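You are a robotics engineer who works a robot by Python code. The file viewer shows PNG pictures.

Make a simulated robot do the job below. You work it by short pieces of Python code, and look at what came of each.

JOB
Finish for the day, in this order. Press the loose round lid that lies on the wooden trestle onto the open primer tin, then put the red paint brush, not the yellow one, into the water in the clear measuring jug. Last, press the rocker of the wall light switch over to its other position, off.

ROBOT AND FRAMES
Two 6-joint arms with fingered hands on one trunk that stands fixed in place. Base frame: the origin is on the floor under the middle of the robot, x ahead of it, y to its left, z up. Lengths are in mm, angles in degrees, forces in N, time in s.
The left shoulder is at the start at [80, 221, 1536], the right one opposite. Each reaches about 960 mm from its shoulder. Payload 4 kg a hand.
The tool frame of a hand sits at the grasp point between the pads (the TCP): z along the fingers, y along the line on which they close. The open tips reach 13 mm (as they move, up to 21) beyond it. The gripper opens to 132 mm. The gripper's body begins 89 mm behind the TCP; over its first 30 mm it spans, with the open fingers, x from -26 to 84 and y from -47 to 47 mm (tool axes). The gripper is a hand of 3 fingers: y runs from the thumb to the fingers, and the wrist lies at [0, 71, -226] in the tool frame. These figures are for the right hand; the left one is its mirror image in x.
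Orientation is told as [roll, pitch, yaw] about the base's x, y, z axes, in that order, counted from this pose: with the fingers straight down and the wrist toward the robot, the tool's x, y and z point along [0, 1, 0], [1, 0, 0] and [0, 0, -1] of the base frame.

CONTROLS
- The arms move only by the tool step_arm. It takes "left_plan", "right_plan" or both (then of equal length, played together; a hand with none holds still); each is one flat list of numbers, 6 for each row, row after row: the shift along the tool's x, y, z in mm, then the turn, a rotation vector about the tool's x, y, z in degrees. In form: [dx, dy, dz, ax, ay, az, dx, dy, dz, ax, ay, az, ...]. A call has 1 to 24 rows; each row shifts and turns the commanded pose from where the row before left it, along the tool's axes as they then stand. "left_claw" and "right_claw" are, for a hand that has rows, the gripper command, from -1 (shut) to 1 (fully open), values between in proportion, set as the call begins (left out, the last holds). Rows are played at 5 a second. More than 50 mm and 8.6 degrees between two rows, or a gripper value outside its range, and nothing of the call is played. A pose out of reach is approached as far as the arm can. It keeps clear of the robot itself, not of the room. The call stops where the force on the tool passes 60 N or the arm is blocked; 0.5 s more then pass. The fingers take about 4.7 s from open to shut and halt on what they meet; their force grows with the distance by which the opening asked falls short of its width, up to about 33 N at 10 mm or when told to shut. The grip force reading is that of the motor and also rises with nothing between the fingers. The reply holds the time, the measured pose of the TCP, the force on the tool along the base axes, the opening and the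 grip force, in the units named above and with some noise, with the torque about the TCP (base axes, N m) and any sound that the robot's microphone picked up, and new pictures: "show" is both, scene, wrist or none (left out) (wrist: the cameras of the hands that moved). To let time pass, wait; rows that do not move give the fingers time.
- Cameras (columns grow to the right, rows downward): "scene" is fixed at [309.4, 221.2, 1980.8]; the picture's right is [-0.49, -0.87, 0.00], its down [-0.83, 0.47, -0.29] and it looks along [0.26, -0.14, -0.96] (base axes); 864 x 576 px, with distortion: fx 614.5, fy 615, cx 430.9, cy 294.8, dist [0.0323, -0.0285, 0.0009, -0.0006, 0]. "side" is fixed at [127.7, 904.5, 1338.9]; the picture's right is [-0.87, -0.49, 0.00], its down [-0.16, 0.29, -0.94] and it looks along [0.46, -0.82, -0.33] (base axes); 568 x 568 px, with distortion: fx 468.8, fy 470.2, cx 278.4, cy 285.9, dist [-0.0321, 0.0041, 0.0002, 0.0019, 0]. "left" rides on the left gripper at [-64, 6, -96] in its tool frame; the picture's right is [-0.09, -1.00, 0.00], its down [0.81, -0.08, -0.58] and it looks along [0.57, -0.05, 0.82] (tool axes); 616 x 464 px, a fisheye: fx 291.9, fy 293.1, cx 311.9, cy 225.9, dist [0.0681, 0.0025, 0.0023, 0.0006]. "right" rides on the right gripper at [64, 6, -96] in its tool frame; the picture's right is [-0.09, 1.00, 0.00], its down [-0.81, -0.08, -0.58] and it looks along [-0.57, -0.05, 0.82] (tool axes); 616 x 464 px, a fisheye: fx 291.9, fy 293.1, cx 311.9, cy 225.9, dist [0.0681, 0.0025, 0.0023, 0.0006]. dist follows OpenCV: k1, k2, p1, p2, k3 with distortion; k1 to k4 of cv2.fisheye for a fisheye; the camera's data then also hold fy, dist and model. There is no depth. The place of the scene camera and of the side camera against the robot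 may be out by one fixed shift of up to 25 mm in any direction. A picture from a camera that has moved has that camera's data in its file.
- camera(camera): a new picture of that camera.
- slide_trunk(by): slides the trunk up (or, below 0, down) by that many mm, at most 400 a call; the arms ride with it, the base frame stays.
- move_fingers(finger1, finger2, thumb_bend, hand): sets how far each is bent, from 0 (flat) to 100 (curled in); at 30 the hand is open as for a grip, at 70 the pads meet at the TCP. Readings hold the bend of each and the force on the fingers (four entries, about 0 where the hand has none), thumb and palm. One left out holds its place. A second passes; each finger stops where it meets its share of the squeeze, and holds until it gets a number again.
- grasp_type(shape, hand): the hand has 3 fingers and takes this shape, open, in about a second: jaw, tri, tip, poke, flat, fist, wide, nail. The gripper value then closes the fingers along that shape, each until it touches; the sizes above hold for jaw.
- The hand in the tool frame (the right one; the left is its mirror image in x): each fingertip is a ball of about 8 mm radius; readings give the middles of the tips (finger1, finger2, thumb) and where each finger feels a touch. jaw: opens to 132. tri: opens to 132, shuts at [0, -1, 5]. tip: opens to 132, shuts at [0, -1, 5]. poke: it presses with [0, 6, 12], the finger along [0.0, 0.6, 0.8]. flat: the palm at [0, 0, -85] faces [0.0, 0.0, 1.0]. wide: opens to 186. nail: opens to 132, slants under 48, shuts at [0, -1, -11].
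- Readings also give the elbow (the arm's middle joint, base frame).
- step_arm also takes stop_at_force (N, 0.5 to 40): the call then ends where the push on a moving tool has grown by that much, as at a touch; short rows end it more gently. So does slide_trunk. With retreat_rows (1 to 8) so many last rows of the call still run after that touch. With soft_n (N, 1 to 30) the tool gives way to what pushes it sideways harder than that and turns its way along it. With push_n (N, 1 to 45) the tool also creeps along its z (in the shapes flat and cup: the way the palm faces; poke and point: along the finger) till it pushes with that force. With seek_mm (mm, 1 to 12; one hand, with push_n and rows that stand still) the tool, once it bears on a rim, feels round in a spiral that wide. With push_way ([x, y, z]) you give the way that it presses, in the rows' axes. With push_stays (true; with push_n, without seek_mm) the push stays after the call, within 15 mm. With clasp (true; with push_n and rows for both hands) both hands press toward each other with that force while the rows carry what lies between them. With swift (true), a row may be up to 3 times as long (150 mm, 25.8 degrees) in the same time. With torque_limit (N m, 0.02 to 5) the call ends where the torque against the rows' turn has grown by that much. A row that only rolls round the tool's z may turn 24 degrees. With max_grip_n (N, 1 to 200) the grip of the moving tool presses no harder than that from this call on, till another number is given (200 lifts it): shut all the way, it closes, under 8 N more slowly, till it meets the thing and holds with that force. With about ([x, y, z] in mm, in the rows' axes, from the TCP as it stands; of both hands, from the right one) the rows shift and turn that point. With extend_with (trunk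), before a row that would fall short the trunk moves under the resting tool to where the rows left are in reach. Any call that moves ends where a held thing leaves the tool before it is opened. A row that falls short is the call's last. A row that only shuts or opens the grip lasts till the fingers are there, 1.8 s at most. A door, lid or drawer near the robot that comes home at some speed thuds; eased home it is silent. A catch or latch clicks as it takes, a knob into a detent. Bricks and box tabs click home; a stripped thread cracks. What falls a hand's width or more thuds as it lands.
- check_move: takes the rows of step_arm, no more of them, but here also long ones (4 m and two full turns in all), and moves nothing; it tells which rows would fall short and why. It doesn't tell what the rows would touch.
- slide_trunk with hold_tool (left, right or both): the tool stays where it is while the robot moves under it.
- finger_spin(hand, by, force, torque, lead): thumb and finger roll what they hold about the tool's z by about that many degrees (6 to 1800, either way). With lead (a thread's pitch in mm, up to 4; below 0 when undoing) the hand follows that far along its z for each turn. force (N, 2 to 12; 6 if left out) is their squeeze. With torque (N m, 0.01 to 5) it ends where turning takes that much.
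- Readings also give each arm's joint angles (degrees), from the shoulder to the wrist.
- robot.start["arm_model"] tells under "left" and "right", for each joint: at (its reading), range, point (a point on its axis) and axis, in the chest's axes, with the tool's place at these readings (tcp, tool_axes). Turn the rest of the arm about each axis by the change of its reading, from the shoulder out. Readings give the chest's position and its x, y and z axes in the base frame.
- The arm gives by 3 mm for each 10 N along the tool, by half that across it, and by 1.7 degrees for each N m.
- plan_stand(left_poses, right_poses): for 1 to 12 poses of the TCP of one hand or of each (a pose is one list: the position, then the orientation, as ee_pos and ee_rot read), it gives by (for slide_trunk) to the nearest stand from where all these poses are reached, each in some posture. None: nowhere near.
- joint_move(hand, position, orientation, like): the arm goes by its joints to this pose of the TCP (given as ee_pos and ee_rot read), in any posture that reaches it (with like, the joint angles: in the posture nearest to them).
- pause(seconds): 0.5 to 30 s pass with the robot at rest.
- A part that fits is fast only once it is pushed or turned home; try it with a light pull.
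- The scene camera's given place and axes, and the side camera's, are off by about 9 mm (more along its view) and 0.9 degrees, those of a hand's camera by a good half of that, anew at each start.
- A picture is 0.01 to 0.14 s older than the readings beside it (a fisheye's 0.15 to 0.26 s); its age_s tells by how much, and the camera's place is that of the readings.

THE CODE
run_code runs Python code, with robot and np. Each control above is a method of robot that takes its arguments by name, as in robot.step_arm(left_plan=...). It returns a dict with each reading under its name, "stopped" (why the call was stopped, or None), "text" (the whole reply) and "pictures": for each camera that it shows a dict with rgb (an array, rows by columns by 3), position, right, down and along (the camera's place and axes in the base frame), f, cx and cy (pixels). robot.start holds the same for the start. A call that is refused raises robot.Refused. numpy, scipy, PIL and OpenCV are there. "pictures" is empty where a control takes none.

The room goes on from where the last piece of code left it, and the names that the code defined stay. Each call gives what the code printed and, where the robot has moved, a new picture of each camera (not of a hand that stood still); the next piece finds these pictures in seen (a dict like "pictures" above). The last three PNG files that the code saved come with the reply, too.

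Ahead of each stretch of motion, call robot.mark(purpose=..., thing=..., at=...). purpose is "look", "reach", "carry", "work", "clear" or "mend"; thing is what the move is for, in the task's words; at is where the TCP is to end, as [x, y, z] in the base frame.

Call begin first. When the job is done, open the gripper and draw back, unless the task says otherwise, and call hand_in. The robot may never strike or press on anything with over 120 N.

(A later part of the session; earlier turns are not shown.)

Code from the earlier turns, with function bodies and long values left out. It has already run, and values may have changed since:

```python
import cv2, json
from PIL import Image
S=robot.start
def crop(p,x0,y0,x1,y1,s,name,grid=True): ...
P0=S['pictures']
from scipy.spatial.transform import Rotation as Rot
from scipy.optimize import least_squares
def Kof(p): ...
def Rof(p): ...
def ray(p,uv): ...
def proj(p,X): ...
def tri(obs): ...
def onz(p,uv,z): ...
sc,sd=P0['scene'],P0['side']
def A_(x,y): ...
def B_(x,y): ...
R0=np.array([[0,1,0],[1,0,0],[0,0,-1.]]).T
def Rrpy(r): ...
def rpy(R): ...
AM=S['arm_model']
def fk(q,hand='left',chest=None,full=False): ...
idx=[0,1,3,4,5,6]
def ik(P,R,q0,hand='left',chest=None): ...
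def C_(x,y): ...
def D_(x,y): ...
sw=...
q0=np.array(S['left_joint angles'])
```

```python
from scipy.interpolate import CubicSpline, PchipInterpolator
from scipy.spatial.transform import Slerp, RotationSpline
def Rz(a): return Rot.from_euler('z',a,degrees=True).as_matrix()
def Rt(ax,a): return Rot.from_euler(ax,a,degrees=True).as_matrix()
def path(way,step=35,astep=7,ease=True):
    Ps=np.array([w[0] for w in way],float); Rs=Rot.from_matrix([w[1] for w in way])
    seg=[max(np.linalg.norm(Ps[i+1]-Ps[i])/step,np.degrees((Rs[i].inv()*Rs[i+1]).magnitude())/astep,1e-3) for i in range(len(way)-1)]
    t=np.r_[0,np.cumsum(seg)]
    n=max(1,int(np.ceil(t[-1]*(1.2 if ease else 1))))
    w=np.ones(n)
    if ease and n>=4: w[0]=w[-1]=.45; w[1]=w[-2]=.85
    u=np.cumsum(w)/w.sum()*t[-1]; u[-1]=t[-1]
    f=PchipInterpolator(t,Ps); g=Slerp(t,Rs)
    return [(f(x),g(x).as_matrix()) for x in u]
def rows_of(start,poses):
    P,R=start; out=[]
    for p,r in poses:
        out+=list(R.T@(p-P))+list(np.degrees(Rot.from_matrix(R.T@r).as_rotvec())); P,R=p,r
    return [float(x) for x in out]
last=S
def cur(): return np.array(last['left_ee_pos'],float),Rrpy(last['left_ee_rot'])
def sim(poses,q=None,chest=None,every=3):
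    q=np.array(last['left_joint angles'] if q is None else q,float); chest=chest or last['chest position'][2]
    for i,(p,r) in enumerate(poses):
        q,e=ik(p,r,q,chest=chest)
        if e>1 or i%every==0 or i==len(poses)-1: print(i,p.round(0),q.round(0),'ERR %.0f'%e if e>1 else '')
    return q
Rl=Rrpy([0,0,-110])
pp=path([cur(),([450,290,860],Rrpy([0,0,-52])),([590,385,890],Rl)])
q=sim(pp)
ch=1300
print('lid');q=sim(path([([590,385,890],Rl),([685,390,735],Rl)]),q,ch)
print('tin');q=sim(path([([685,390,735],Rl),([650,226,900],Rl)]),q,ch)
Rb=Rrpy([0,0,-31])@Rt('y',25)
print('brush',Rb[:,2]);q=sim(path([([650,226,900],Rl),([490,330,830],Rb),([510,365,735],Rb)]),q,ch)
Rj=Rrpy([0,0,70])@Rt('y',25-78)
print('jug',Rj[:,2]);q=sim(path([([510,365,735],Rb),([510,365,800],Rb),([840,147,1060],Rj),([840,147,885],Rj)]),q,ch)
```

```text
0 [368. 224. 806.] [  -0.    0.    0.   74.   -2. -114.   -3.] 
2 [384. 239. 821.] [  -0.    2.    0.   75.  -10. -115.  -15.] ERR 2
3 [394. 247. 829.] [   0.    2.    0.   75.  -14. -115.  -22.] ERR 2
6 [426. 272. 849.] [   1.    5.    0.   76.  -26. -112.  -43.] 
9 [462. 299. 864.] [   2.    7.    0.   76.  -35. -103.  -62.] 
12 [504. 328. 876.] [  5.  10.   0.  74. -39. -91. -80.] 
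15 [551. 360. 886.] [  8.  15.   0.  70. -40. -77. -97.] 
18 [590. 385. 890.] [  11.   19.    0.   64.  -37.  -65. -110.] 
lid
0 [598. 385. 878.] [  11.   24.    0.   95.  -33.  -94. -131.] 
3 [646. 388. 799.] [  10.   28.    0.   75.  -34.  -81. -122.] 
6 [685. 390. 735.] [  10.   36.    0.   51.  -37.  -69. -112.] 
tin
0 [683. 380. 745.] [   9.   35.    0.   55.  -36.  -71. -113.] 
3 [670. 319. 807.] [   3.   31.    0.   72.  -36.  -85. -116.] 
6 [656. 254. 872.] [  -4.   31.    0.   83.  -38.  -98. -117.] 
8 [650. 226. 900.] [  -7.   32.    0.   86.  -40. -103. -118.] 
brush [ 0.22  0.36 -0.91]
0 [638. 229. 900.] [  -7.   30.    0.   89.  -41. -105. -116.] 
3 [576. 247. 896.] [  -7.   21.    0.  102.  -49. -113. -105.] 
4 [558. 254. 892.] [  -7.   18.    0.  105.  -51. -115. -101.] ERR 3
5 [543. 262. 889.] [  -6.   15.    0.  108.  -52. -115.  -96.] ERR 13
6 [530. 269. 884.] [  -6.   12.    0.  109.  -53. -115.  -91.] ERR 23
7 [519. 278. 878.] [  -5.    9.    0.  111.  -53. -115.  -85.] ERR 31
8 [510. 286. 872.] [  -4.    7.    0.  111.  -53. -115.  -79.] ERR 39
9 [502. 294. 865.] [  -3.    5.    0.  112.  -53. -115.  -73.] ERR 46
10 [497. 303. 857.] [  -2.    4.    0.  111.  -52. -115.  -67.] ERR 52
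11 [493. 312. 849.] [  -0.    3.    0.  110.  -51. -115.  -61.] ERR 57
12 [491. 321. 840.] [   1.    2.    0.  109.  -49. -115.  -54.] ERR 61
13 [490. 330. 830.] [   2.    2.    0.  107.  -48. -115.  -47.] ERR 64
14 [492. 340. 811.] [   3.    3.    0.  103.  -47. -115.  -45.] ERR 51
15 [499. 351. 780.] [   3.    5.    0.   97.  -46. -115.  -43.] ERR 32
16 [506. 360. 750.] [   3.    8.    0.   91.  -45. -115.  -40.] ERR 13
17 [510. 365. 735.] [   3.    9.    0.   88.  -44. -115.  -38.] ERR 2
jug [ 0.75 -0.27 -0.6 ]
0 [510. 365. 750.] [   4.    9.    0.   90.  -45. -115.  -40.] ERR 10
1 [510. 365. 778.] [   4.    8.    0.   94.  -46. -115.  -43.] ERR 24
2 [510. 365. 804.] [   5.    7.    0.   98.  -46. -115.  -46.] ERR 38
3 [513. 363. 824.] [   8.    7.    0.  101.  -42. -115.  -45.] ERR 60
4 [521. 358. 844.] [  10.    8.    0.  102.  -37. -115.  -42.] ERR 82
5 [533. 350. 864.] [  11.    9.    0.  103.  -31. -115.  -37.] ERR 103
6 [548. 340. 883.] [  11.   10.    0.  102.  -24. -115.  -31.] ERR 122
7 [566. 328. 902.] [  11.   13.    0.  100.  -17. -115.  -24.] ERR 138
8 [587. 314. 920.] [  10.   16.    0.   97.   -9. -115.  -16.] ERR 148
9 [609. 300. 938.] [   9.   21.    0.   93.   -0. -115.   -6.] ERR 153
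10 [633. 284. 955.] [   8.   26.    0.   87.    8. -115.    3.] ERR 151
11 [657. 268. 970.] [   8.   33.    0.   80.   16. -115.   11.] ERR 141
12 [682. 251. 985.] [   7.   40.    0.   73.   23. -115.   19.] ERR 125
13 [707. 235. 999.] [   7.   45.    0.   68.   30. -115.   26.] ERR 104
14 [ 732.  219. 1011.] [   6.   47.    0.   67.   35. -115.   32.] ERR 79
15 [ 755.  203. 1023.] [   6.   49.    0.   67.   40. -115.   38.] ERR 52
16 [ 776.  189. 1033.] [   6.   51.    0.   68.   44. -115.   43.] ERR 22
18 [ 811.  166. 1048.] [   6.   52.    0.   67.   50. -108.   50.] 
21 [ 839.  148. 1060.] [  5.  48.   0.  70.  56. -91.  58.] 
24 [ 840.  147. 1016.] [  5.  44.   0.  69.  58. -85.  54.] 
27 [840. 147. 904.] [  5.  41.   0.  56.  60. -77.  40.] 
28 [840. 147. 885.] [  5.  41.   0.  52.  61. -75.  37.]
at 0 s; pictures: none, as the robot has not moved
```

```python
Rl=Rrpy([0,0,140])
pp=path([cur(),([460,280,860],Rrpy([0,0,65])),([620,375,890],Rl)])
q=sim(pp)
ch=1330
print('lid');q=sim(path([([620,375,890],Rl),([685,390,735],Rl)]),q,ch)
print('tin');q=sim(path([([685,390,735],Rl),([650,226,900],Rl)]),q,ch)
Rb=Rrpy([0,0,149])@Rt('y',-25)
print('brush',Rb[:,2]);qb=sim(path([([650,226,900],Rl),([490,330,830],Rb),([510,365,735],Rb)]),q,ch,6)
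for yw in (190,205,220):
    Rj=Rrpy([0,0,yw])@Rt('y',-25+78)
    print('jug',yw,Rj[:,2]);q=sim(path([([510,365,735],Rb),([510,365,800],Rb),([840,147,1060],Rj),([840,147,885],Rj)]),qb,ch)
```

```text
0 [368. 223. 805.] [   1.    0.    0.   73.    2. -114.    2.] 
2 [382. 232. 817.] [   4.    2.    0.   74.    7. -115.   11.] ERR 2
3 [390. 237. 824.] [   6.    3.    0.   74.   10. -115.   16.] ERR 4
4 [399. 243. 830.] [   8.    3.    0.   74.   13. -115.   21.] ERR 4
5 [408. 248. 836.] [   9.    4.    0.   74.   16. -115.   26.] ERR 2
6 [417. 254. 841.] [  11.    5.    0.   75.   19. -115.   31.] 
9 [447. 272. 856.] [  15.    8.    0.   74.   28. -111.   46.] 
12 [480. 292. 866.] [  18.   10.    0.   72.   34. -104.   60.] 
15 [517. 314. 876.] [ 21.  14.   0.  69.  38. -95.  73.] 
18 [557. 338. 883.] [ 22.  18.   0.  65.  40. -83.  86.] 
21 [600. 363. 889.] [ 22.  23.   0.  58.  40. -71.  99.] 
23 [620. 375. 890.] [ 22.  25.   0.  54.  39. -64. 105.] 
lid
0 [626. 376. 875.] [ 22.  26.   0.  85.  35. -90. 125.] 
3 [667. 386. 779.] [ 21.  32.   0.  60.  36. -74. 114.] 
5 [685. 390. 735.] [ 21.  38.   0.  42.  39. -64. 106.] 
tin
0 [683. 380. 745.] [ 20.  36.   0.  47.  38. -66. 109.] 
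3 [670. 319. 807.] [ 15.  28.   0.  71.  33. -76. 123.] 
6 [656. 254. 872.] [  8.  25.   0.  86.  29. -83. 135.] 
8 [650. 226. 900.] [  5.  25.   0.  91.  27. -86. 140.] 
brush [ 0.22  0.36 -0.91]
0 [630. 235. 899.] [  6.  22.   0.  96.  26. -87. 140.] 
6 [490. 329. 831.] [ 12. -10.   0. 120.  13. -66. 128.] 
10 [510. 365. 735.] [ 17.  -7.   0. 101.  19. -52. 117.] 
jug 190 [ 0.14 -0.79 -0.6 ]
0 [510. 365. 750.] [ 17.  -7.   0. 104.  19. -54. 118.] 
3 [515. 362. 827.] [ 18.  -4.   0. 114.  19. -69. 126.] 
6 [567. 327. 897.] [ 17.  10.   0. 112.  23. -81. 146.] 
9 [654. 270. 962.] [ 13.  26.   0.  99.  26. -83. 165.] 
11 [716. 229. 999.] [ 11.  36.   0.  85.  31. -79. 172.] ERR 16
12 [ 746.  209. 1015.] [ 11.  42.   0.  75.  35. -75. 172.] ERR 34
13 [ 774.  191. 1029.] [ 10.  48.   0.  62.  40. -70. 172.] ERR 45
14 [ 798.  175. 1041.] [  9.  56.   0.  47.  44. -65. 172.] ERR 50
15 [ 817.  162. 1050.] [  8.  67.   0.  26.  48. -57. 172.] ERR 48
16 [ 831.  153. 1056.] [  8.  72.   0.  16.  52. -52. 172.] ERR 41
17 [ 839.  148. 1060.] [  9.  71.   0.  16.  57. -51. 172.] ERR 39
18 [ 840.  147. 1058.] [  9.  70.   0.  16.  60. -50. 172.] ERR 39
19 [ 840.  147. 1043.] [  9.  69.   0.  16.  60. -49. 172.] ERR 35
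20 [ 840.  147. 1017.] [  8.  67.   0.  16.  59. -48. 172.] ERR 27
21 [840. 147. 982.] [  8.  63.   0.  19.  59. -46. 172.] ERR 18
22 [840. 147. 941.] [  8.  58.   0.  24.  59. -44. 172.] ERR 5
23 [840. 147. 904.] [  8.  59.   0.  16.  65. -40. 163.] ERR 4
24 [840. 147. 885.] [  8.  57.   0.  16.  67. -38. 161.] ERR 11
jug 205 [ 0.34 -0.72 -0.6 ]
0 [510. 365. 750.] [ 17.  -7.   0. 104.  19. -54. 118.] 
3 [515. 362. 827.] [ 18.  -4.   0. 114.  19. -68. 127.] 
6 [567. 327. 897.] [ 17.   8.   0. 113.  21. -78. 149.] 
9 [654. 270. 962.] [ 12.  23.   0. 103.  22. -79. 171.] 
10 [685. 249. 981.] [ 12.  28.   0.  96.  25. -77. 172.] ERR 23
11 [716. 229. 999.] [ 12.  32.   0.  88.  30. -73. 172.] ERR 49
12 [ 746.  209. 1015.] [ 12.  38.   0.  78.  35. -68. 172.] ERR 70
13 [ 774.  191. 1029.] [ 11.  45.   0.  65.  41. -63. 172.] ERR 85
14 [ 798.  175. 1041.] [ 10.  55.   0.  46.  46. -56. 172.] ERR 93
15 [ 817.  162. 1050.] [  8.  71.   0.  16.  50. -46. 172.] ERR 87
16 [ 831.  153. 1056.] [  8.  70.   0.  16.  55. -43. 172.] ERR 85
17 [ 839.  148. 1060.] [  8.  68.   0.  16.  61. -41. 172.] ERR 87
18 [ 840.  147. 1058.] [  9.  67.   0.  16.  64. -39. 172.] ERR 88
19 [ 840.  147. 1043.] [  8.  66.   0.  16.  64. -38. 172.] ERR 83
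20 [ 840.  147. 1017.] [  8.  65.   0.  16.  64. -37. 172.] ERR 73
21 [840. 147. 982.] [  8.  62.   0.  16.  64. -34. 172.] ERR 60
22 [840. 147. 941.] [  7.  60.   0.  16.  63. -31. 172.] ERR 45
23 [840. 147. 904.] [  6.  57.   0.  16.  63. -28. 172.] ERR 30
24 [840. 147. 885.] [  6.  55.   0.  18.  63. -27. 172.] ERR 22
jug 220 [ 0.51 -0.61 -0.6 ]
0 [510. 365. 750.] [ 17.  -7.   0. 104.  19. -54. 118.] 
3 [515. 362. 826.] [ 18.  -4.   0. 114.  19. -67. 127.] 
6 [561. 331. 893.] [ 17.   6.   0. 115.  19. -74. 150.] 
9 [640. 279. 955.] [ 12.  18.   0. 108.  17. -75. 172.] ERR 4
10 [669. 260. 973.] [ 12.  22.   0. 103.  22. -73. 172.] ERR 36
11 [699. 240. 991.] [ 13.  26.   0.  96.  27. -69. 172.] ERR 65
12 [ 728.  221. 1007.] [ 13.  30.   0.  88.  32. -64. 172.] ERR 90
13 [ 755.  203. 1021.] [ 12.  35.   0.  79.  38. -58. 172.] ERR 111
14 [ 780.  187. 1033.] [ 12.  41.   0.  67.  44. -52. 172.] ERR 127
15 [ 802.  172. 1043.] [  9.  69.   0.  16.  48. -40. 172.] ERR 130
16 [ 819.  161. 1051.] [  8.  68.   0.  16.  54. -35. 172.] ERR 128
17 [ 832.  152. 1057.] [  8.  67.   0.  16.  60. -31. 172.] ERR 129
18 [ 839.  148. 1060.] [  7.  65.   0.  16.  66. -27. 172.] ERR 130
19 [ 840.  147. 1058.] [  7.  64.   0.  16.  70. -25. 172.] ERR 132
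20 [ 840.  147. 1044.] [  7.  63.   0.  16.  70. -24. 172.] ERR 126
21 [ 840.  147. 1017.] [  6.  62.   0.  16.  70. -22. 172.] ERR 115
22 [840. 147. 981.] [  6.  59.   0.  16.  70. -19. 172.] ERR 101
23 [840. 147. 941.] [  5.  57.   0.  16.  70. -16. 172.] ERR 82
24 [840. 147. 904.] [  4.  54.   0.  16.  70. -13. 172.] ERR 65
25 [840. 147. 885.] [  4.  53.   0.  16.  70. -12. 172.] ERR 55
at 0 s; pictures: none, as the robot has not moved
```

```python
log=[]
def show(r):
    print('t',r['t'],'stopped',r['stopped'])
    for k in ['left_ee_pos','left_ee_rot','left_contact_force','left_ft_torque','left_finger_gap','left_finger_force','left_finger forces','left_fingertips','left_joint angles','chest position']: print(' ',k,r.get(k))
    for k in r:
        if k not in S and k!='pictures': print('  *',k,r[k])
def play(poses,**kw):
    global last
    rows=rows_of(cur(),poses)
    last=robot.step_arm(left_plan=rows,**kw); log.append(last); show(last); return last
Rl=Rrpy([0,0,-130])
pp=path([cur(),([460,300,850],Rrpy([0,-2,-62])),([610,395,885],Rl)],astep=7.5)
sim(pp,every=6)
print(robot.check_move(left_plan=rows_of(cur(),pp))['text'])
robot.mark(purpose='reach',thing='loose round lid',at=[610,395,885])
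play(pp)
```

```text
0 [368. 225. 804.] [  -0.    0.    0.   73.   -2. -114.   -3.] 
6 [425. 273. 836.] [   1.    4.    0.   75.  -26. -108.  -45.] 
12 [498. 326. 862.] [  5.   9.   0.  74. -39. -86. -83.] 
18 [588. 382. 882.] [  12.   17.    0.   65.  -33.  -57. -121.] 
20 [610. 395. 885.] [  14.   20.    0.   61.  -29.  -51. -132.] 
every row is in reach
left fingertips at the last pose, as now bent (base frame): [[552.0, 345.0, 881.0], [570.0, 330.0, 881.0], [657.0, 451.0, 883.0]]
t 5.3 stopped None
  left_ee_pos [607.9, 392.1, 886.2]
  left_ee_rot [0.0, 0.1, -130.3]
  left_contact_force [-0.3, -0.3, 0.3]
  left_ft_torque [0.02, -0.02, 0.0]
  left_finger_gap 132.4
  left_finger_force 0.0
  left_finger forces [0.1, 0.0, 0.0, 0.0, 0.0, 0.0]
  left_fingertips [[-11.4, 73.6, 4.4], [11.7, 73.7, 4.6], [0.2, -75.8, 3.6]]
  left_joint angles [13.6, 19.2, 0.0, 63.3, -29.0, -52.0, -132.0]
  chest position [3.6, -0.0, 1535.5]
  * left joints allow a turn about the tool's z of [20.0, -80.0]
at 5 s; pictures: scene, left, side
```

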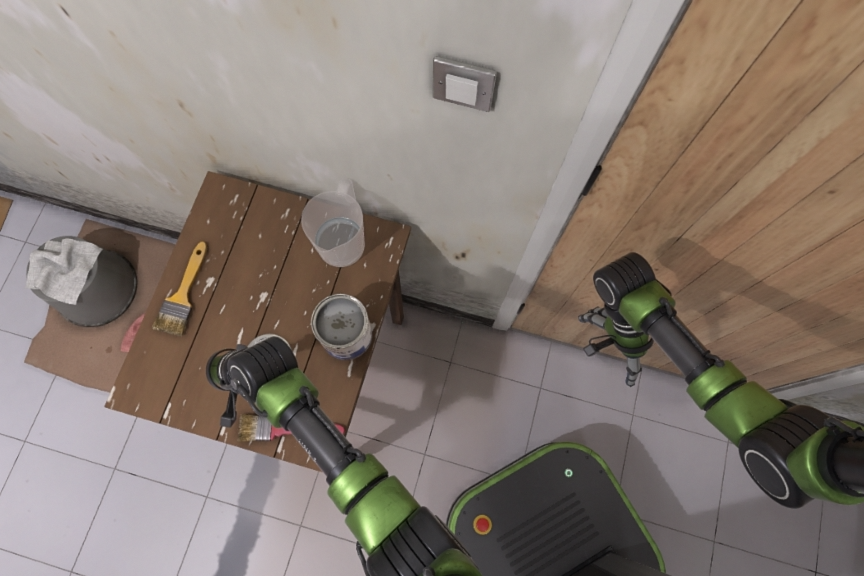

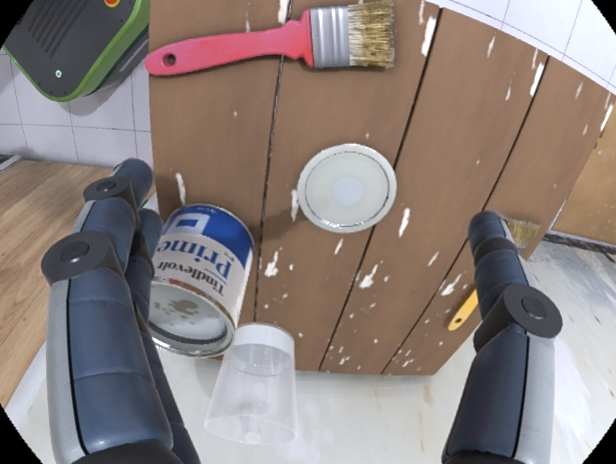

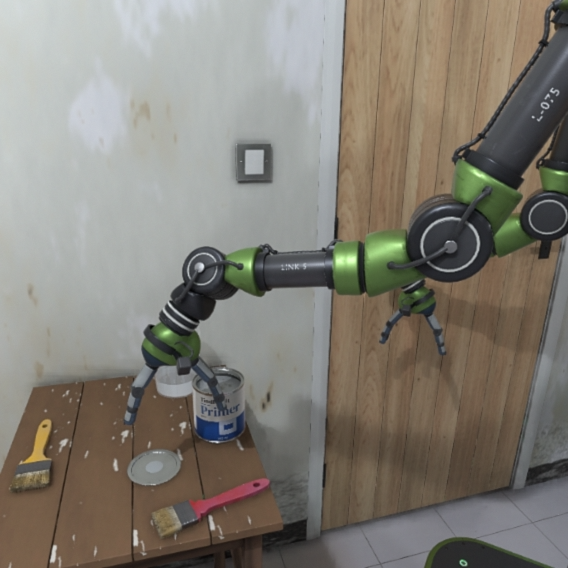

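```python
def avg(cam,n=4):
    ps=[robot.camera(camera=cam) for _ in range(n)]
    p=dict(ps[-1]['pictures'][cam]); 
    p['rgb']=np.mean([x['pictures'][cam]['rgb'] for x in ps],0).round().astype(np.uint8)
    for k in ['position','right','down','along']: p[k]=np.mean([x['pictures'][cam][k] for x in ps],0)
    print(cam,np.array([x['pictures'][cam]['position'] for x in ps]).std(0),p['position'],list(ps[-1].keys())[:6],ps[-1].get('t'))
    return p
L1=avg('left'); SD1=avg('side'); st1=last
print(seen['left']['position'])
crop(L1,270,120,430,300,6,'a.png')
crop(L1,135,0,420,130,4,'b.png')
crop(SD1,110,340,250,450,8,'c.png')
```

```text
left [0. 0. 0.] [555.7 428.7 982.2] ['stopped', 'text', 'taken', 'pictures'] None
side [0. 0. 0.] [ 127.7  904.5 1338.9] ['stopped', 'text', 'taken', 'pictures'] None
[555.7 428.7 982.2]
at 5 s; pictures: a.png, b.png, c.png
```

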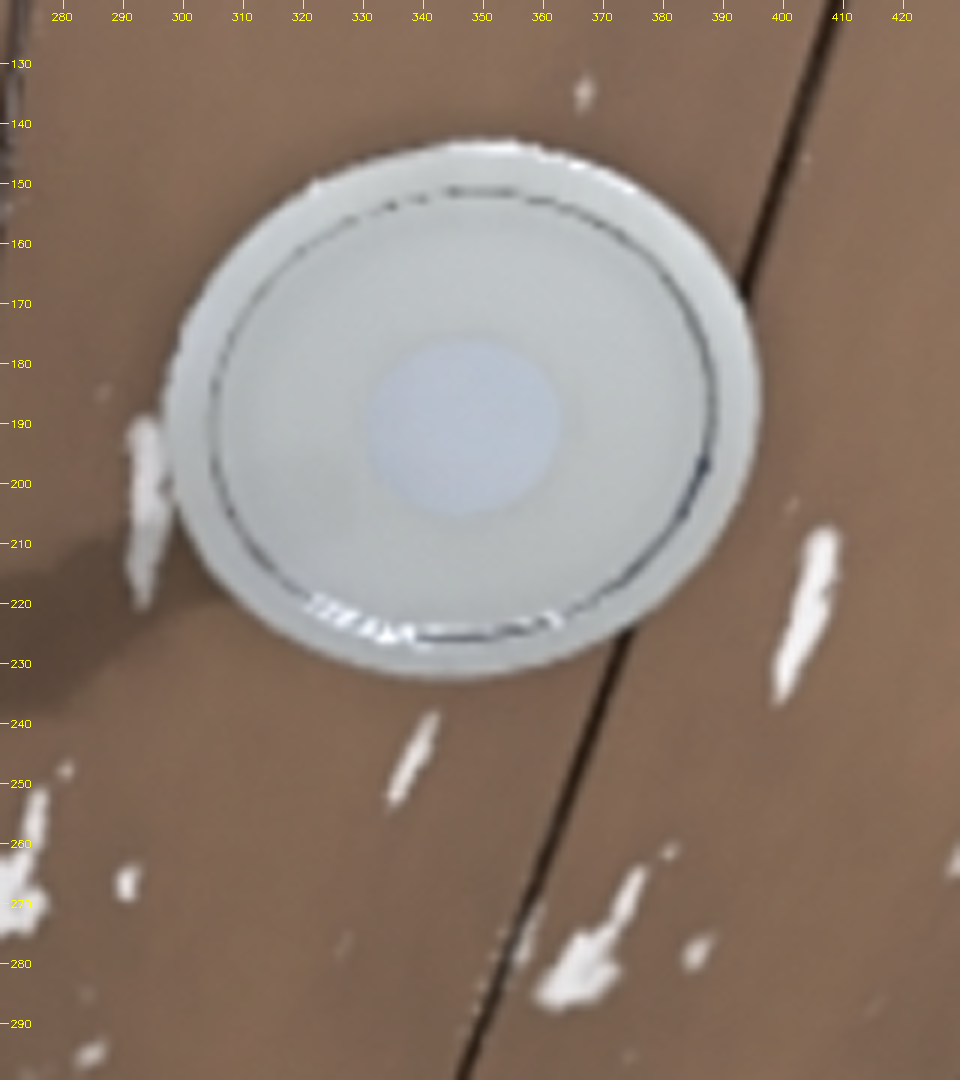

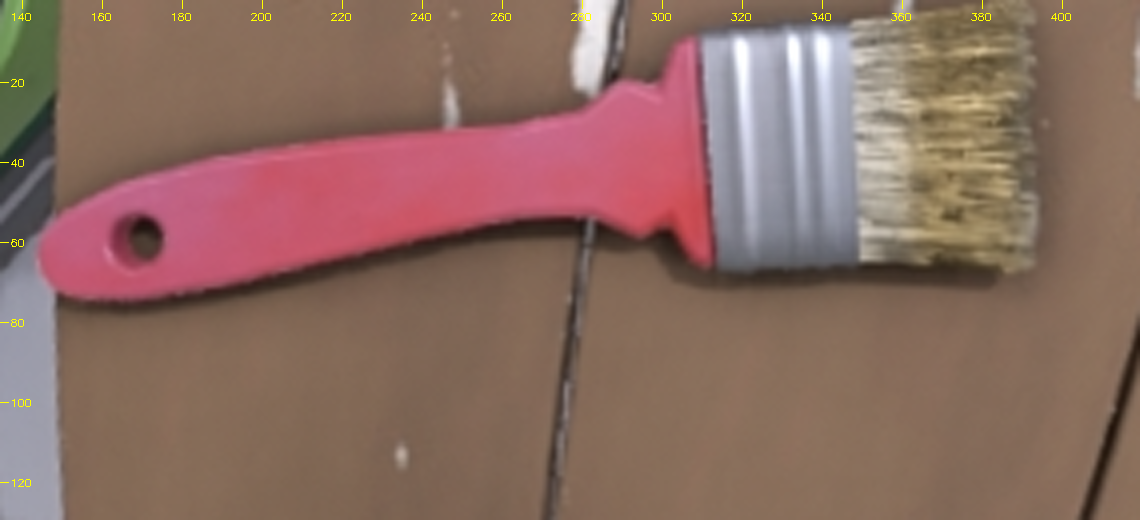

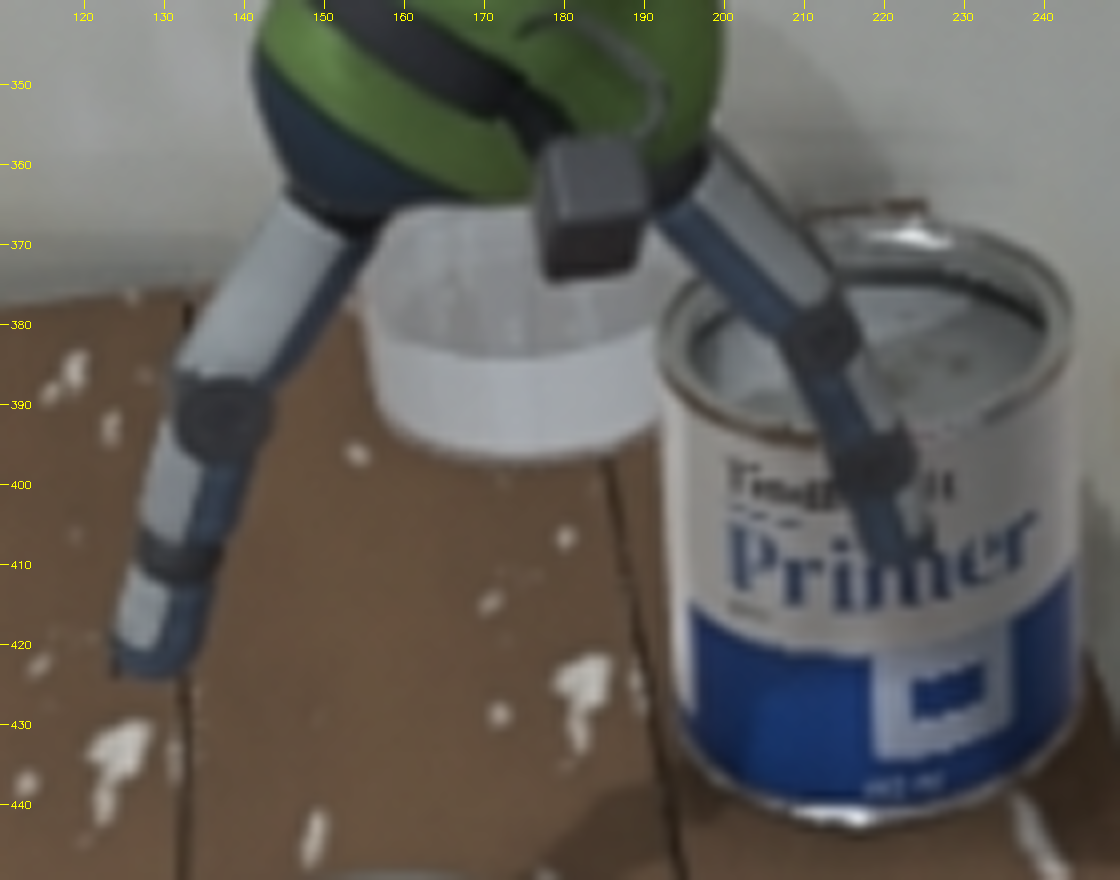

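```python
def E_(x,y): return (270+x/6-.5,120+y/6-.5)
def F_(x,y): return (135+x/4-.5,y/4-.5)
def G_(x,y): return (110+x/8-.5,340+y/8-.5)
def H_(x,y): return (280+x/4-.5,230+y/4-.5)
def adj(p,d):
    R=Rof(p); q=dict(p); q['position']=p['position']+R@d[:3]; R2=R@Rot.from_rotvec(np.radians(d[3:6])).as_matrix()
    q['right'],q['down'],q['along']=R2.T; return q
def tips(st,h='left'): return np.array(st[h+'_fingertips'])@Rrpy(st[h+'_ee_rot']).T+st[h+'_ee_pos']
def cen(p,uv,r=3):
    g=p['rgb'].astype(float)[...,2]; u,v=uv
    for _ in range(4):
        x0,y0=int(round(u)),int(round(v)); W=g[y0-r:y0+r+1,x0-r:x0+r+1]
        if W.shape!=(2*r+1,2*r+1): return None
        bg=np.percentile(W,25); w=np.clip(W-bg-.25*(W.max()-bg),0,None)
        yy,xx=np.mgrid[y0-r:y0+r+1,x0-r:x0+r+1]; u,v=(w*xx).sum()/w.sum(),(w*yy).sum()/w.sum()
    return (u,v)
L0=P0['left']
views={'sc':(sc,'sc'),'sd':(sd,'sd'),'L0':(L0,'L'),'L1':(L1,'L')}
tab={ 'dot':{'sc':A_(366,923),'sd':B_(600,842),'L1':F_(401,456)},
 'dot2':{'sc':A_(142,857),'sd':B_(263,902),'L1':E_(584,93)},
 'blob':{'sc':A_(228,617),'sd':B_(247,672),'L1':E_(412,760)},
 'blob2':{'sc':A_(81,667),'sd':B_(78,775),'L1':E_(808,610)},
 'blob3':{'sc':A_(520,795),'sd':B_(700,675),'L1':(181.5,188),'L0':(36.5,165)},
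 'd3':{'sc':A_(340,571),'sd':B_(362,597),'L1':E_(127,884)},
 'd4':{'sc':A_(124,511),'sd':B_(66,639),'L1':E_(696,953)},
 'd5':{'sc':A_(432,448),'sd':B_(404,486),'L1':(272.5,298)},
 'd6':{'sc':A_(375,482),'sd':B_(356,526),'L1':E_(90,1055)},
 'c3':{'sc':(332,473.5),'sd':B_(912,1062),'L0':(239,298)},
 'c2':{'sc':A_(765,228),'sd':B_(627,276)},
 'c1':{'sc':(208,171),'sd':(33,387.5),'L1':(435,375)},
}
free={k:{'sc':a,'sd':b} for k,(a,b) in sw.items()}
free['hole']={'sc':A_(446,1040),'sd':B_(782,874),'L1':F_(136,241)}
free['lidc']={'sc':(235+460/14-.5,325+463/14-.5),'sd':(120+482/14-.5,440+377/14-.5),'L1':E_(463,427),'L0':(22.3,275.8)}
known=[('sd',H_(449,905),tips(S)[2],1),('sd',H_(116,812),tips(S)[1],1),('sd',H_(411,442),tips(S,'right')[0],1),('sd',H_(652,488),tips(S,'right')[2],1),
 ('sc',(581.7,318.2),tips(S,'right')[0],1),('sc',(629.8,382.3),tips(S,'right')[2],1),('sd',G_(153,640),tips(st1)[2],1),('sd',G_(898,530),tips(st1)[0],1),
 ('L1',(133.5,175.5),tips(st1)[0],2),('L1',(488,229.5),tips(st1)[2],2)]
circ={}
def BA(verbose=True):
    global CAL,ZT,PT,CI
    tk=list(tab);fk_=list(free);ck=list(circ)
    x0=np.r_[np.zeros(18),720,np.ravel([onz(views[list(tab[k])[0]][0],list(tab[k].values())[0],720)[:2] for k in tk]),np.ravel([tri([(views[v][0],uv) for v,uv in free[k].items()])[0] for k in fk_]),np.ravel([circ[k]['x0'] for k in ck])]
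    def unpack(x):
        cal={'sc':x[0:6],'sd':x[6:12],'L':x[12:18]}; z=x[18]; i=19; P={};C={}
        for k in tk: P[k]=np.r_[x[i:i+2],z]; i+=2
        for k in fk_: P[k]=x[i:i+3]; i+=3
        for k in ck: C[k]=x[i:i+4]; i+=4
        return cal,z,P,C
    def f(x,lab=None):
        cal,z,P,C=unpack(x); V={v:adj(p,cal[c]) for v,(p,c) in views.items()}
        r=[cal['sc'][:3]/15,cal['sc'][3:]/.7,cal['sd'][:3]/15,cal['sd'][3:]/.7,cal['L'][:3]/4,cal['L'][3:]/.4]
        for v in V:
            ks=[(k,D[k][v]) for D in (tab,free) for k in D if v in D[k]]
            if not ks: continue
            e=proj(V[v],[P[k] for k,_ in ks]).reshape(-1,2)-[u for _,u in ks]; r.append(e.ravel()/(.9 if v[0]=='L' else .5))
            if lab is not None: lab+=[(k,v,ee) for (k,_),ee in zip(ks,e)]
        for v,uv,X,s in known:
            e=proj(V[v],X)-uv; r.append(e/s)
            if lab is not None: lab.append(('known',v,e))
        for k in ck:
            for v,uv in circ[k]['obs'].items():
                X=onz(V[v],uv,C[k][2]); e=np.linalg.norm(X[:,:2]-C[k][:2],axis=1)-C[k][3]; r.append(e/.7*np.sqrt(8/len(e)))
                if lab is not None: print('circ',k,v,e.mean().round(2),e.std().round(2))
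        return np.concatenate(r)
    s=least_squares(f,x0,loss='soft_l1',f_scale=1.5,x_scale='jac',max_nfev=40)
    CAL,ZT,PT,CI=unpack(s.x); lab=[]; f(s.x,lab)
    print(CAL,'table',ZT,CI)
    for k,v,e in lab:
        if np.linalg.norm(e)>1.5: print(k,v,e)
BA()
for k in free: print(k,PT[k])
```

```text
{'sc': array([-0.89, -6.71,  6.9 , -0.12,  0.66, -0.42]), 'sd': array([-4.45, -1.42, 20.95, -0.1 ,  0.17, -0.49]), 'L': array([-1.79, -0.16,  6.52,  0.21, -0.03,  0.25])} table 719.1917584485551 {}
d5 L1 [-5.14  7.43]
c1 L1 [-1.08 -1.44]
known L1 [-2.27  0.67]
scrL [ 771.68  -60.55 1244.42]
scrR [ 727.73 -104.67 1244.21]
rTL [ 757.95  -59.75 1271.18]
rTR [ 726.03  -90.69 1271.3 ]
rBL [ 763.6   -65.51 1214.63]
rBR [ 731.99  -95.8  1215.02]
pTL [ 781.54  -54.25 1283.81]
pTR [ 721.03 -113.89 1284.  ]
pBL [ 780.99  -54.67 1201.01]
pBR [ 721.56 -115.04 1200.56]
hole [493.84 326.83 729.6 ]
lidc [688.19 377.11 722.65]
at 5 s; pictures: none, as the robot has not moved
```

```python
from scipy.ndimage import map_coordinates, gaussian_filter1d
del tab['d5']['L1']
def V(v): return adj(views[v][0],CAL[views[v][1]])
def ring(c,a=None,dr=0):
    a=np.radians(np.arange(0,360,6) if a is None else a)
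    return np.c_[c[0]+(c[3]+dr)*np.cos(a),c[1]+(c[3]+dr)*np.sin(a),np.full(len(a),c[2])]
def edges(p,c,w=4,angs=None,chan=(-1,0,1),minc=15):
    g=p['rgb'].astype(float)@np.array(chan,float); out=[]
    for a in (np.arange(0,360,6) if angs is None else angs):
        rr=c[3]+np.linspace(-w,w,41); X=np.c_[c[0]+rr*np.cos(np.radians(a)),c[1]+rr*np.sin(np.radians(a)),np.full(41,c[2])]
        uv=proj(p,X)
        if uv.min()<1 or uv[:,0].max()>g.shape[1]-2 or uv[:,1].max()>g.shape[0]-2: continue
        v=map_coordinates(g,[uv[:,1],uv[:,0]],order=1)
        if v[:10].mean()-v[-10:].mean()<minc: continue
        d=-gaussian_filter1d(v,2,order=1); i=np.argmax(d)
        if 3<i<37:
            ww=np.clip(d-.6*d[i],0,None)*(abs(np.arange(41)-i)<10); out.append(ww@uv/ww.sum())
    return np.array(out)
def fitc(X):
    s=least_squares(lambda c:np.linalg.norm(X[:,:2]-c[:2],axis=1)-c[2],np.r_[X[:,:2].mean(0),50],loss='soft_l1',f_scale=.3); return s.x,s.fun
def over(p,curves,box,s,name,pts=None):
    x0,y0,x1,y1=box
    im=cv2.resize(np.ascontiguousarray(p['rgb'][y0:y1,x0:x1]),None,fx=s,fy=s,interpolation=cv2.INTER_CUBIC)
    for X in curves:
        for u in proj(p,X).reshape(-1,2): cv2.circle(im,(int((u[0]-x0+.5)*s),int((u[1]-y0+.5)*s)),1,(255,0,0),-1)
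    if pts is not None:
        for u in pts: cv2.circle(im,(int((u[0]-x0+.5)*s),int((u[1]-y0+.5)*s)),1,(0,255,0),-1)
    Image.fromarray(im).save(name)
c=np.array([688.2,377.1,725,50.]); obs={}
for v in ['sc','sd','L1','L0']:
    e=edges(V(v),c,5,chan=(0,0,1),minc=35); cc,res=fitc(onz(V(v),e,725)); print(v,len(e),cc,res.std()); obs[v]=e[abs(res)<1]
circ['lid']={'x0':c,'obs':{k:obs[k] for k in ['sc','sd','L1']}}
BA()
print(tri([(V('sc'),A_(479,604)),(V('sd'),B_(591,356))]))
t=tri([(V('sc'),A_(479,604)),(V('sd'),B_(591,356))])[0]
ct=np.r_[t,54]
over(V('L1'),[ring(ct),ring([*ct[:2],ZT,54])],(130,190,310,455),4,'a.png')
over(V('sc'),[ring(ct),ring([*ct[:2],ZT,54])],(300,285,385,370),10,'b.png')
over(V('L0'),[ring(CI['lid'])],(0,230,70,320),10,'c.png')
```

```text
sc 56 [688.1  376.38  49.37] 0.3000847524794931
sd 39 [686.82 378.51  48.89] 0.4592730252237349
L1 56 [688.04 376.93  49.22] 0.17095336030851277
L0 22 [687.18 375.87  49.62] 1.305517043784315
circ lid sc 0.07 0.3
circ lid sd -0.17 0.42
circ lid L1 0.1 0.18
{'sc': array([-0.3 , -7.65,  6.86, -0.16,  0.63, -0.44]), 'sd': array([-4.24, -2.18, 20.22, -0.13,  0.17, -0.5 ]), 'L': array([-1.98,  0.08,  6.75,  0.34,  0.02,  0.19])} table 719.1457211431857 {'lid': array([688.49, 376.84, 723.19,  49.38])}
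c3 sd [ 0.42 -1.51]
known L1 [-2.4   0.36]
(array([654.54, 213.84, 832.52]), [0.1, 0.1])
at 5 s; pictures: a.png, b.png, c.png
```

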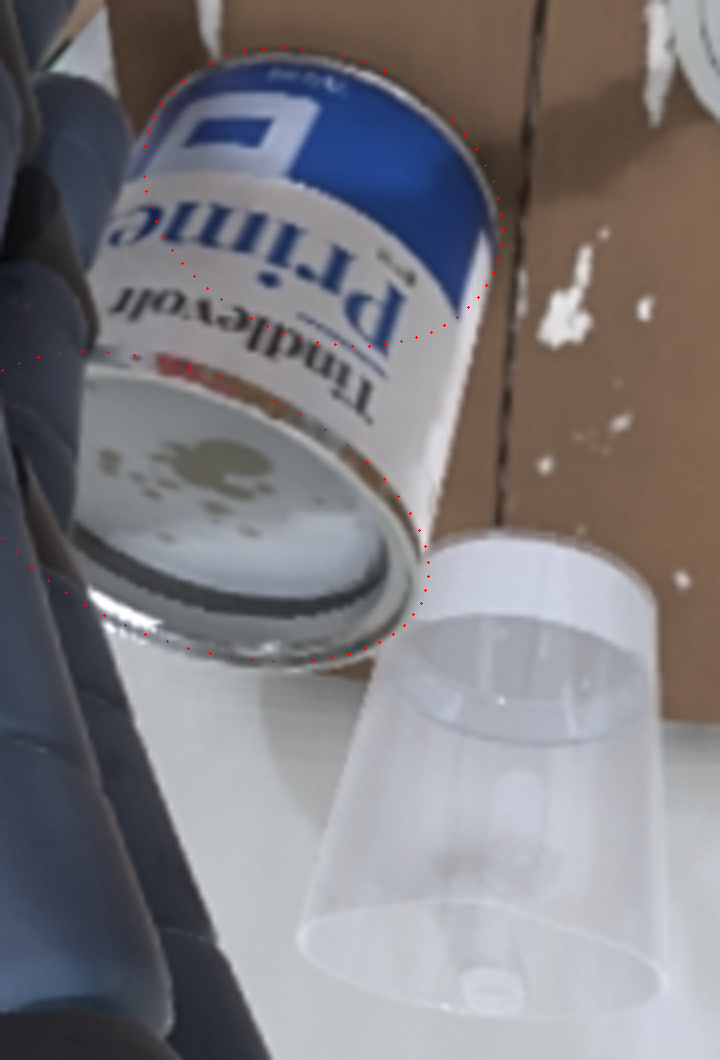

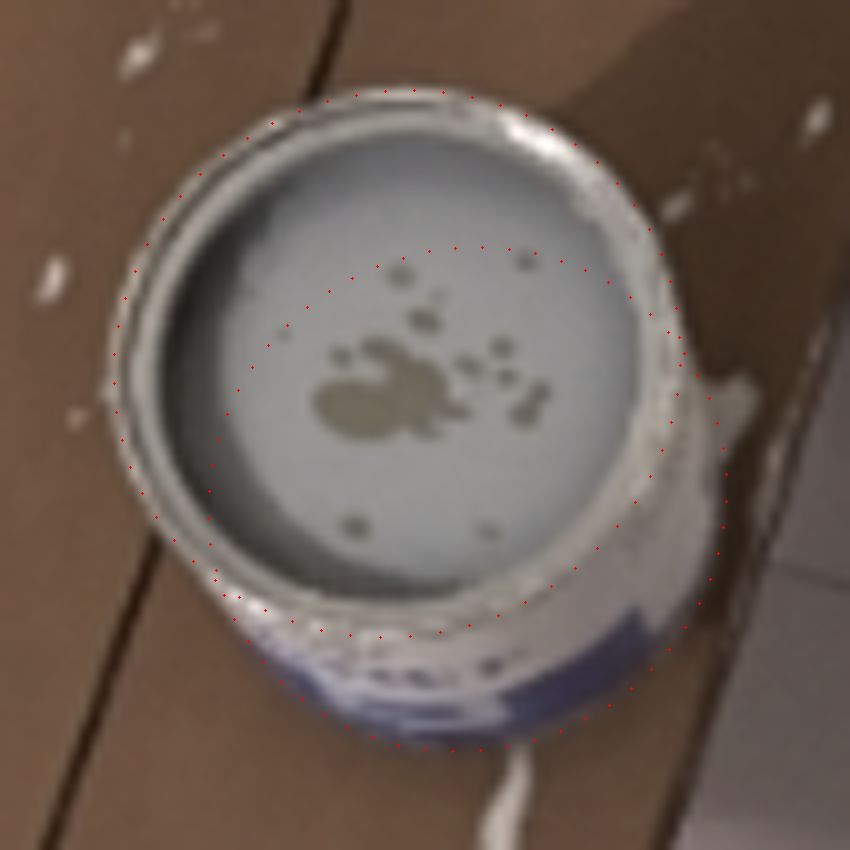

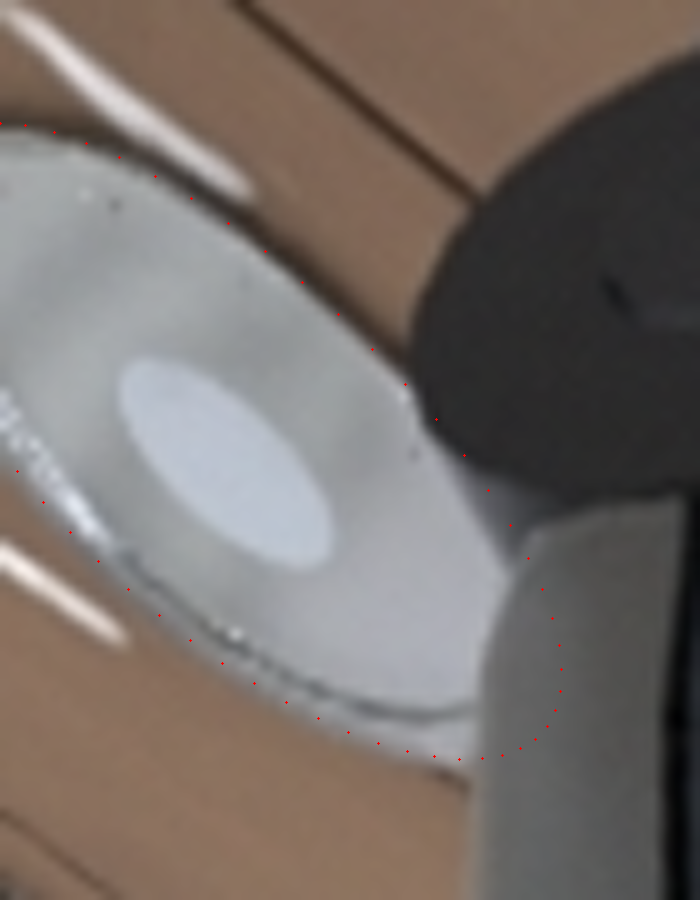

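```python
robot.mark(purpose='reach',thing='loose round lid',at=[688,377,736])
last=robot.slide_trunk(by=-175,hold_tool='left'); show(last); print(last['right_ee_pos'],last['right_contact_force'])
def claw(g): return float(2*g/132-1)
pp=path([cur(),([675,380,810],Rl),([688.5,377,762],Rl)],step=30)
sim(pp,every=6)
if last['stopped'] is None: play(pp,left_claw=claw(114))
```

```text
t 8.6 stopped None
  left_ee_pos [608.1, 392.0, 886.5]
  left_ee_rot [0.1, 0.1, -130.3]
  left_contact_force [0.0, -0.3, 0.2]
  left_ft_torque [0.01, -0.07, -0.01]
  left_finger_gap 132.4
  left_finger_force 0.0
  left_finger forces [0.1, 0.0, 0.0, 0.1, 0.0, 0.0]
  left_fingertips [[-11.4, 73.6, 4.4], [11.7, 73.7, 4.6], [0.2, -75.8, 3.6]]
  left_joint angles [13.6, 19.7, 0.0, 92.3, -22.9, -78.5, -146.0]
  chest position [2.7, -0.5, 1360.8]
[362.5, -220.7, 626.8] [0.4, -0.6, 0.2]
0 [619. 390. 879.] [  13.   21.    0.   88.  -23.  -77. -145.] 
6 [688. 377. 762.] [  10.   33.    0.   50.  -31.  -54. -128.] 
t 10.4 stopped None
  left_ee_pos [690.1, 375.3, 762.8]
  left_ee_rot [0.2, -0.1, -129.7]
  left_contact_force [0.6, 0.5, -0.2]
  left_ft_torque [0.0, -0.02, 0.02]
  left_finger_gap 114.2
  left_finger_force 0.1
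  left_finger forces [0.0, 0.0, 0.0, 0.1, 0.1, 0.0]
  left_fingertips [[-12.0, 64.3, 4.8], [11.8, 63.4, 5.4], [-0.9, -66.1, 4.1]]
  left_joint angles [10.2, 32.9, 0.0, 50.6, -30.3, -54.7, -128.4]
  chest position [3.8, 1.2, 1361.6]
  * left joints allow a turn about the tool's z of [30.0, -40.0]
at 10 s; pictures: scene, right, left, side
```

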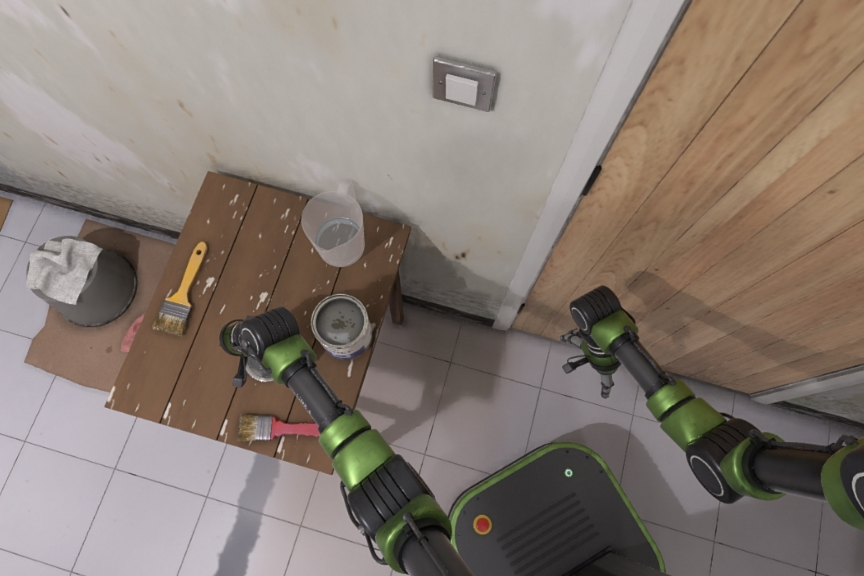

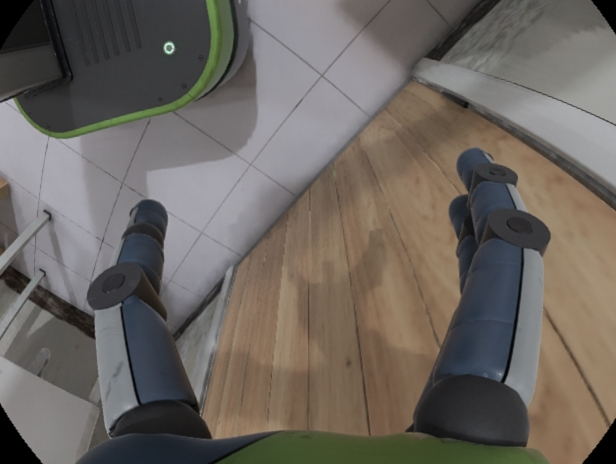

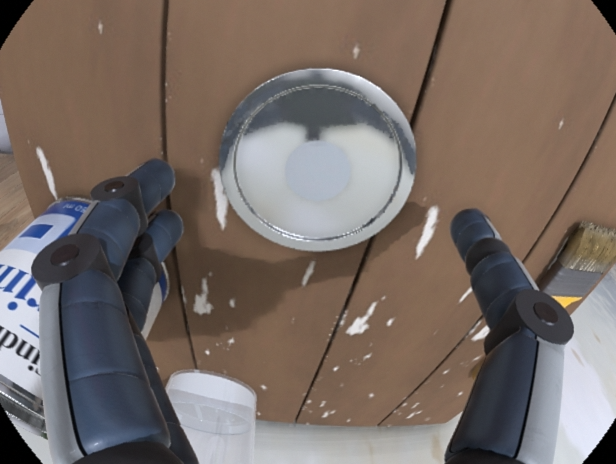

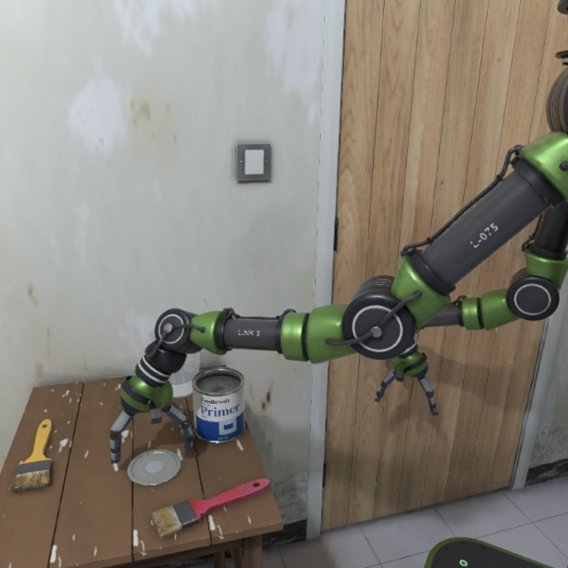

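```python
L2=avg('left'); SD2=avg('side'); st2=last
views['L2']=(L2,'L')
for k in ['dot','dot2','blob','blob2','blob3','d3','d4','d5','d6']:
    for v in ['L1','L2']:
        u=proj(V(v),PT[k]); r={'blob':16,'blob2':28,'blob3':26}.get(k,7)
        if v=='L1': r=int(r*.6)
        if k=='blob3': continue
        u2=cen(views[v][0],u,r); print(k,v,u,np.array(u2)-u)
        if np.linalg.norm(u2-u)<7: tab[k][v]=u2
free['lidc']['L2']=(318,171)
known+= [('L2',(155.5,177.5),tips(st2)[0],2),('L2',(168,226.5),tips(st2)[1],2),('L2',(469,227),tips(st2)[2],2)]
e=edges(V('L2'),CI['lid'],5,chan=(-1,0,1),minc=15); cc,res=fitc(onz(V('L2'),e,CI['lid'][2])); print(len(e),cc,res.std())
circ['lid']['obs']['L2']=e
circ['lid']['obs']['L1']=edges(V('L1'),CI['lid'],5,chan=(-1,0,1),minc=15)
BA()
print(PT['lidc'],tips(st2))
over(V('L2'),[ring(CI['lid'])],(200,55,440,265),4,'a.png',e)
crop(SD2,100,405,210,495,9,'b.png')
```

```text
left [0. 0. 0.] [638.4 413.5 859.1] ['stopped', 'text', 'taken', 'pictures'] None
side [0. 0. 0.] [ 127.7  904.5 1338.9] ['stopped', 'text', 'taken', 'pictures'] None
dot L1 [234.97 113.52] [-0.05 -0.15]
dot L2 [94.52 25.13] [5.37 1.91]
dot2 L1 [366.92 135.23] [-0.01 -0.3 ]
dot2 L2 [350.56  48.8 ] [4.95 2.2 ]
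blob L1 [338.14 246.77] [ 0.   -0.28]
blob L2 [303.69 273.58] [3.84 0.35]
blob2 L1 [403.93 221.44] [-1.38 -1.84]
blob2 L2 [423.54 230.61] [ 0.02 -3.97]
d3 L1 [291.22 267.01] [-0.53 -0.18]
d3 L2 [228.64 302.53] [3.1  0.22]
d4 L1 [386.02 278.36] [-0.36  0.03]
d4 L2 [387.3  321.51] [2.14 0.27]
d5 L1 [266.61 306.14] [-0.71 -0.32]
d5 L2 [204.6  352.09] [ 2.43 -0.16]
d6 L1 [285.24 295.55] [-0.52 -0.24]
d6 L2 [228.16 340.86] [ 2.69 -0.23]
59 [690.83 378.33  49.12] 1.237694921116483
circ lid sc -0.18 0.31
circ lid sd -0.26 0.5
circ lid L1 0.42 0.37
circ lid L2 0.12 1.2
{'sc': array([-0.05, -4.56,  3.89,  0.01,  0.62, -0.49]), 'sd': array([-2.3 , -3.5 , 18.15, -0.2 ,  0.04, -0.46]), 'L': array([-5.02, -0.87,  5.56,  0.17,  0.67,  0.34])} table 717.9927978565747 {'lid': array([689.15, 377.34, 722.7 ,  49.76])}
c1 L1 [-2.22 -2.5 ]
blob2 L2 [0.64 1.8 ]
known L1 [1.85 2.38]
known L2 [-2.  -0.5]
known L2 [-1.74  0.23]
known L2 [-1.89 -1.22]
[689.53 377.66 720.44] [[639.8  333.48 758.07]
 [658.69 318.96 757.55]
 [731.64 426.72 758.58]]
at 10 s; pictures: a.png, b.png
```

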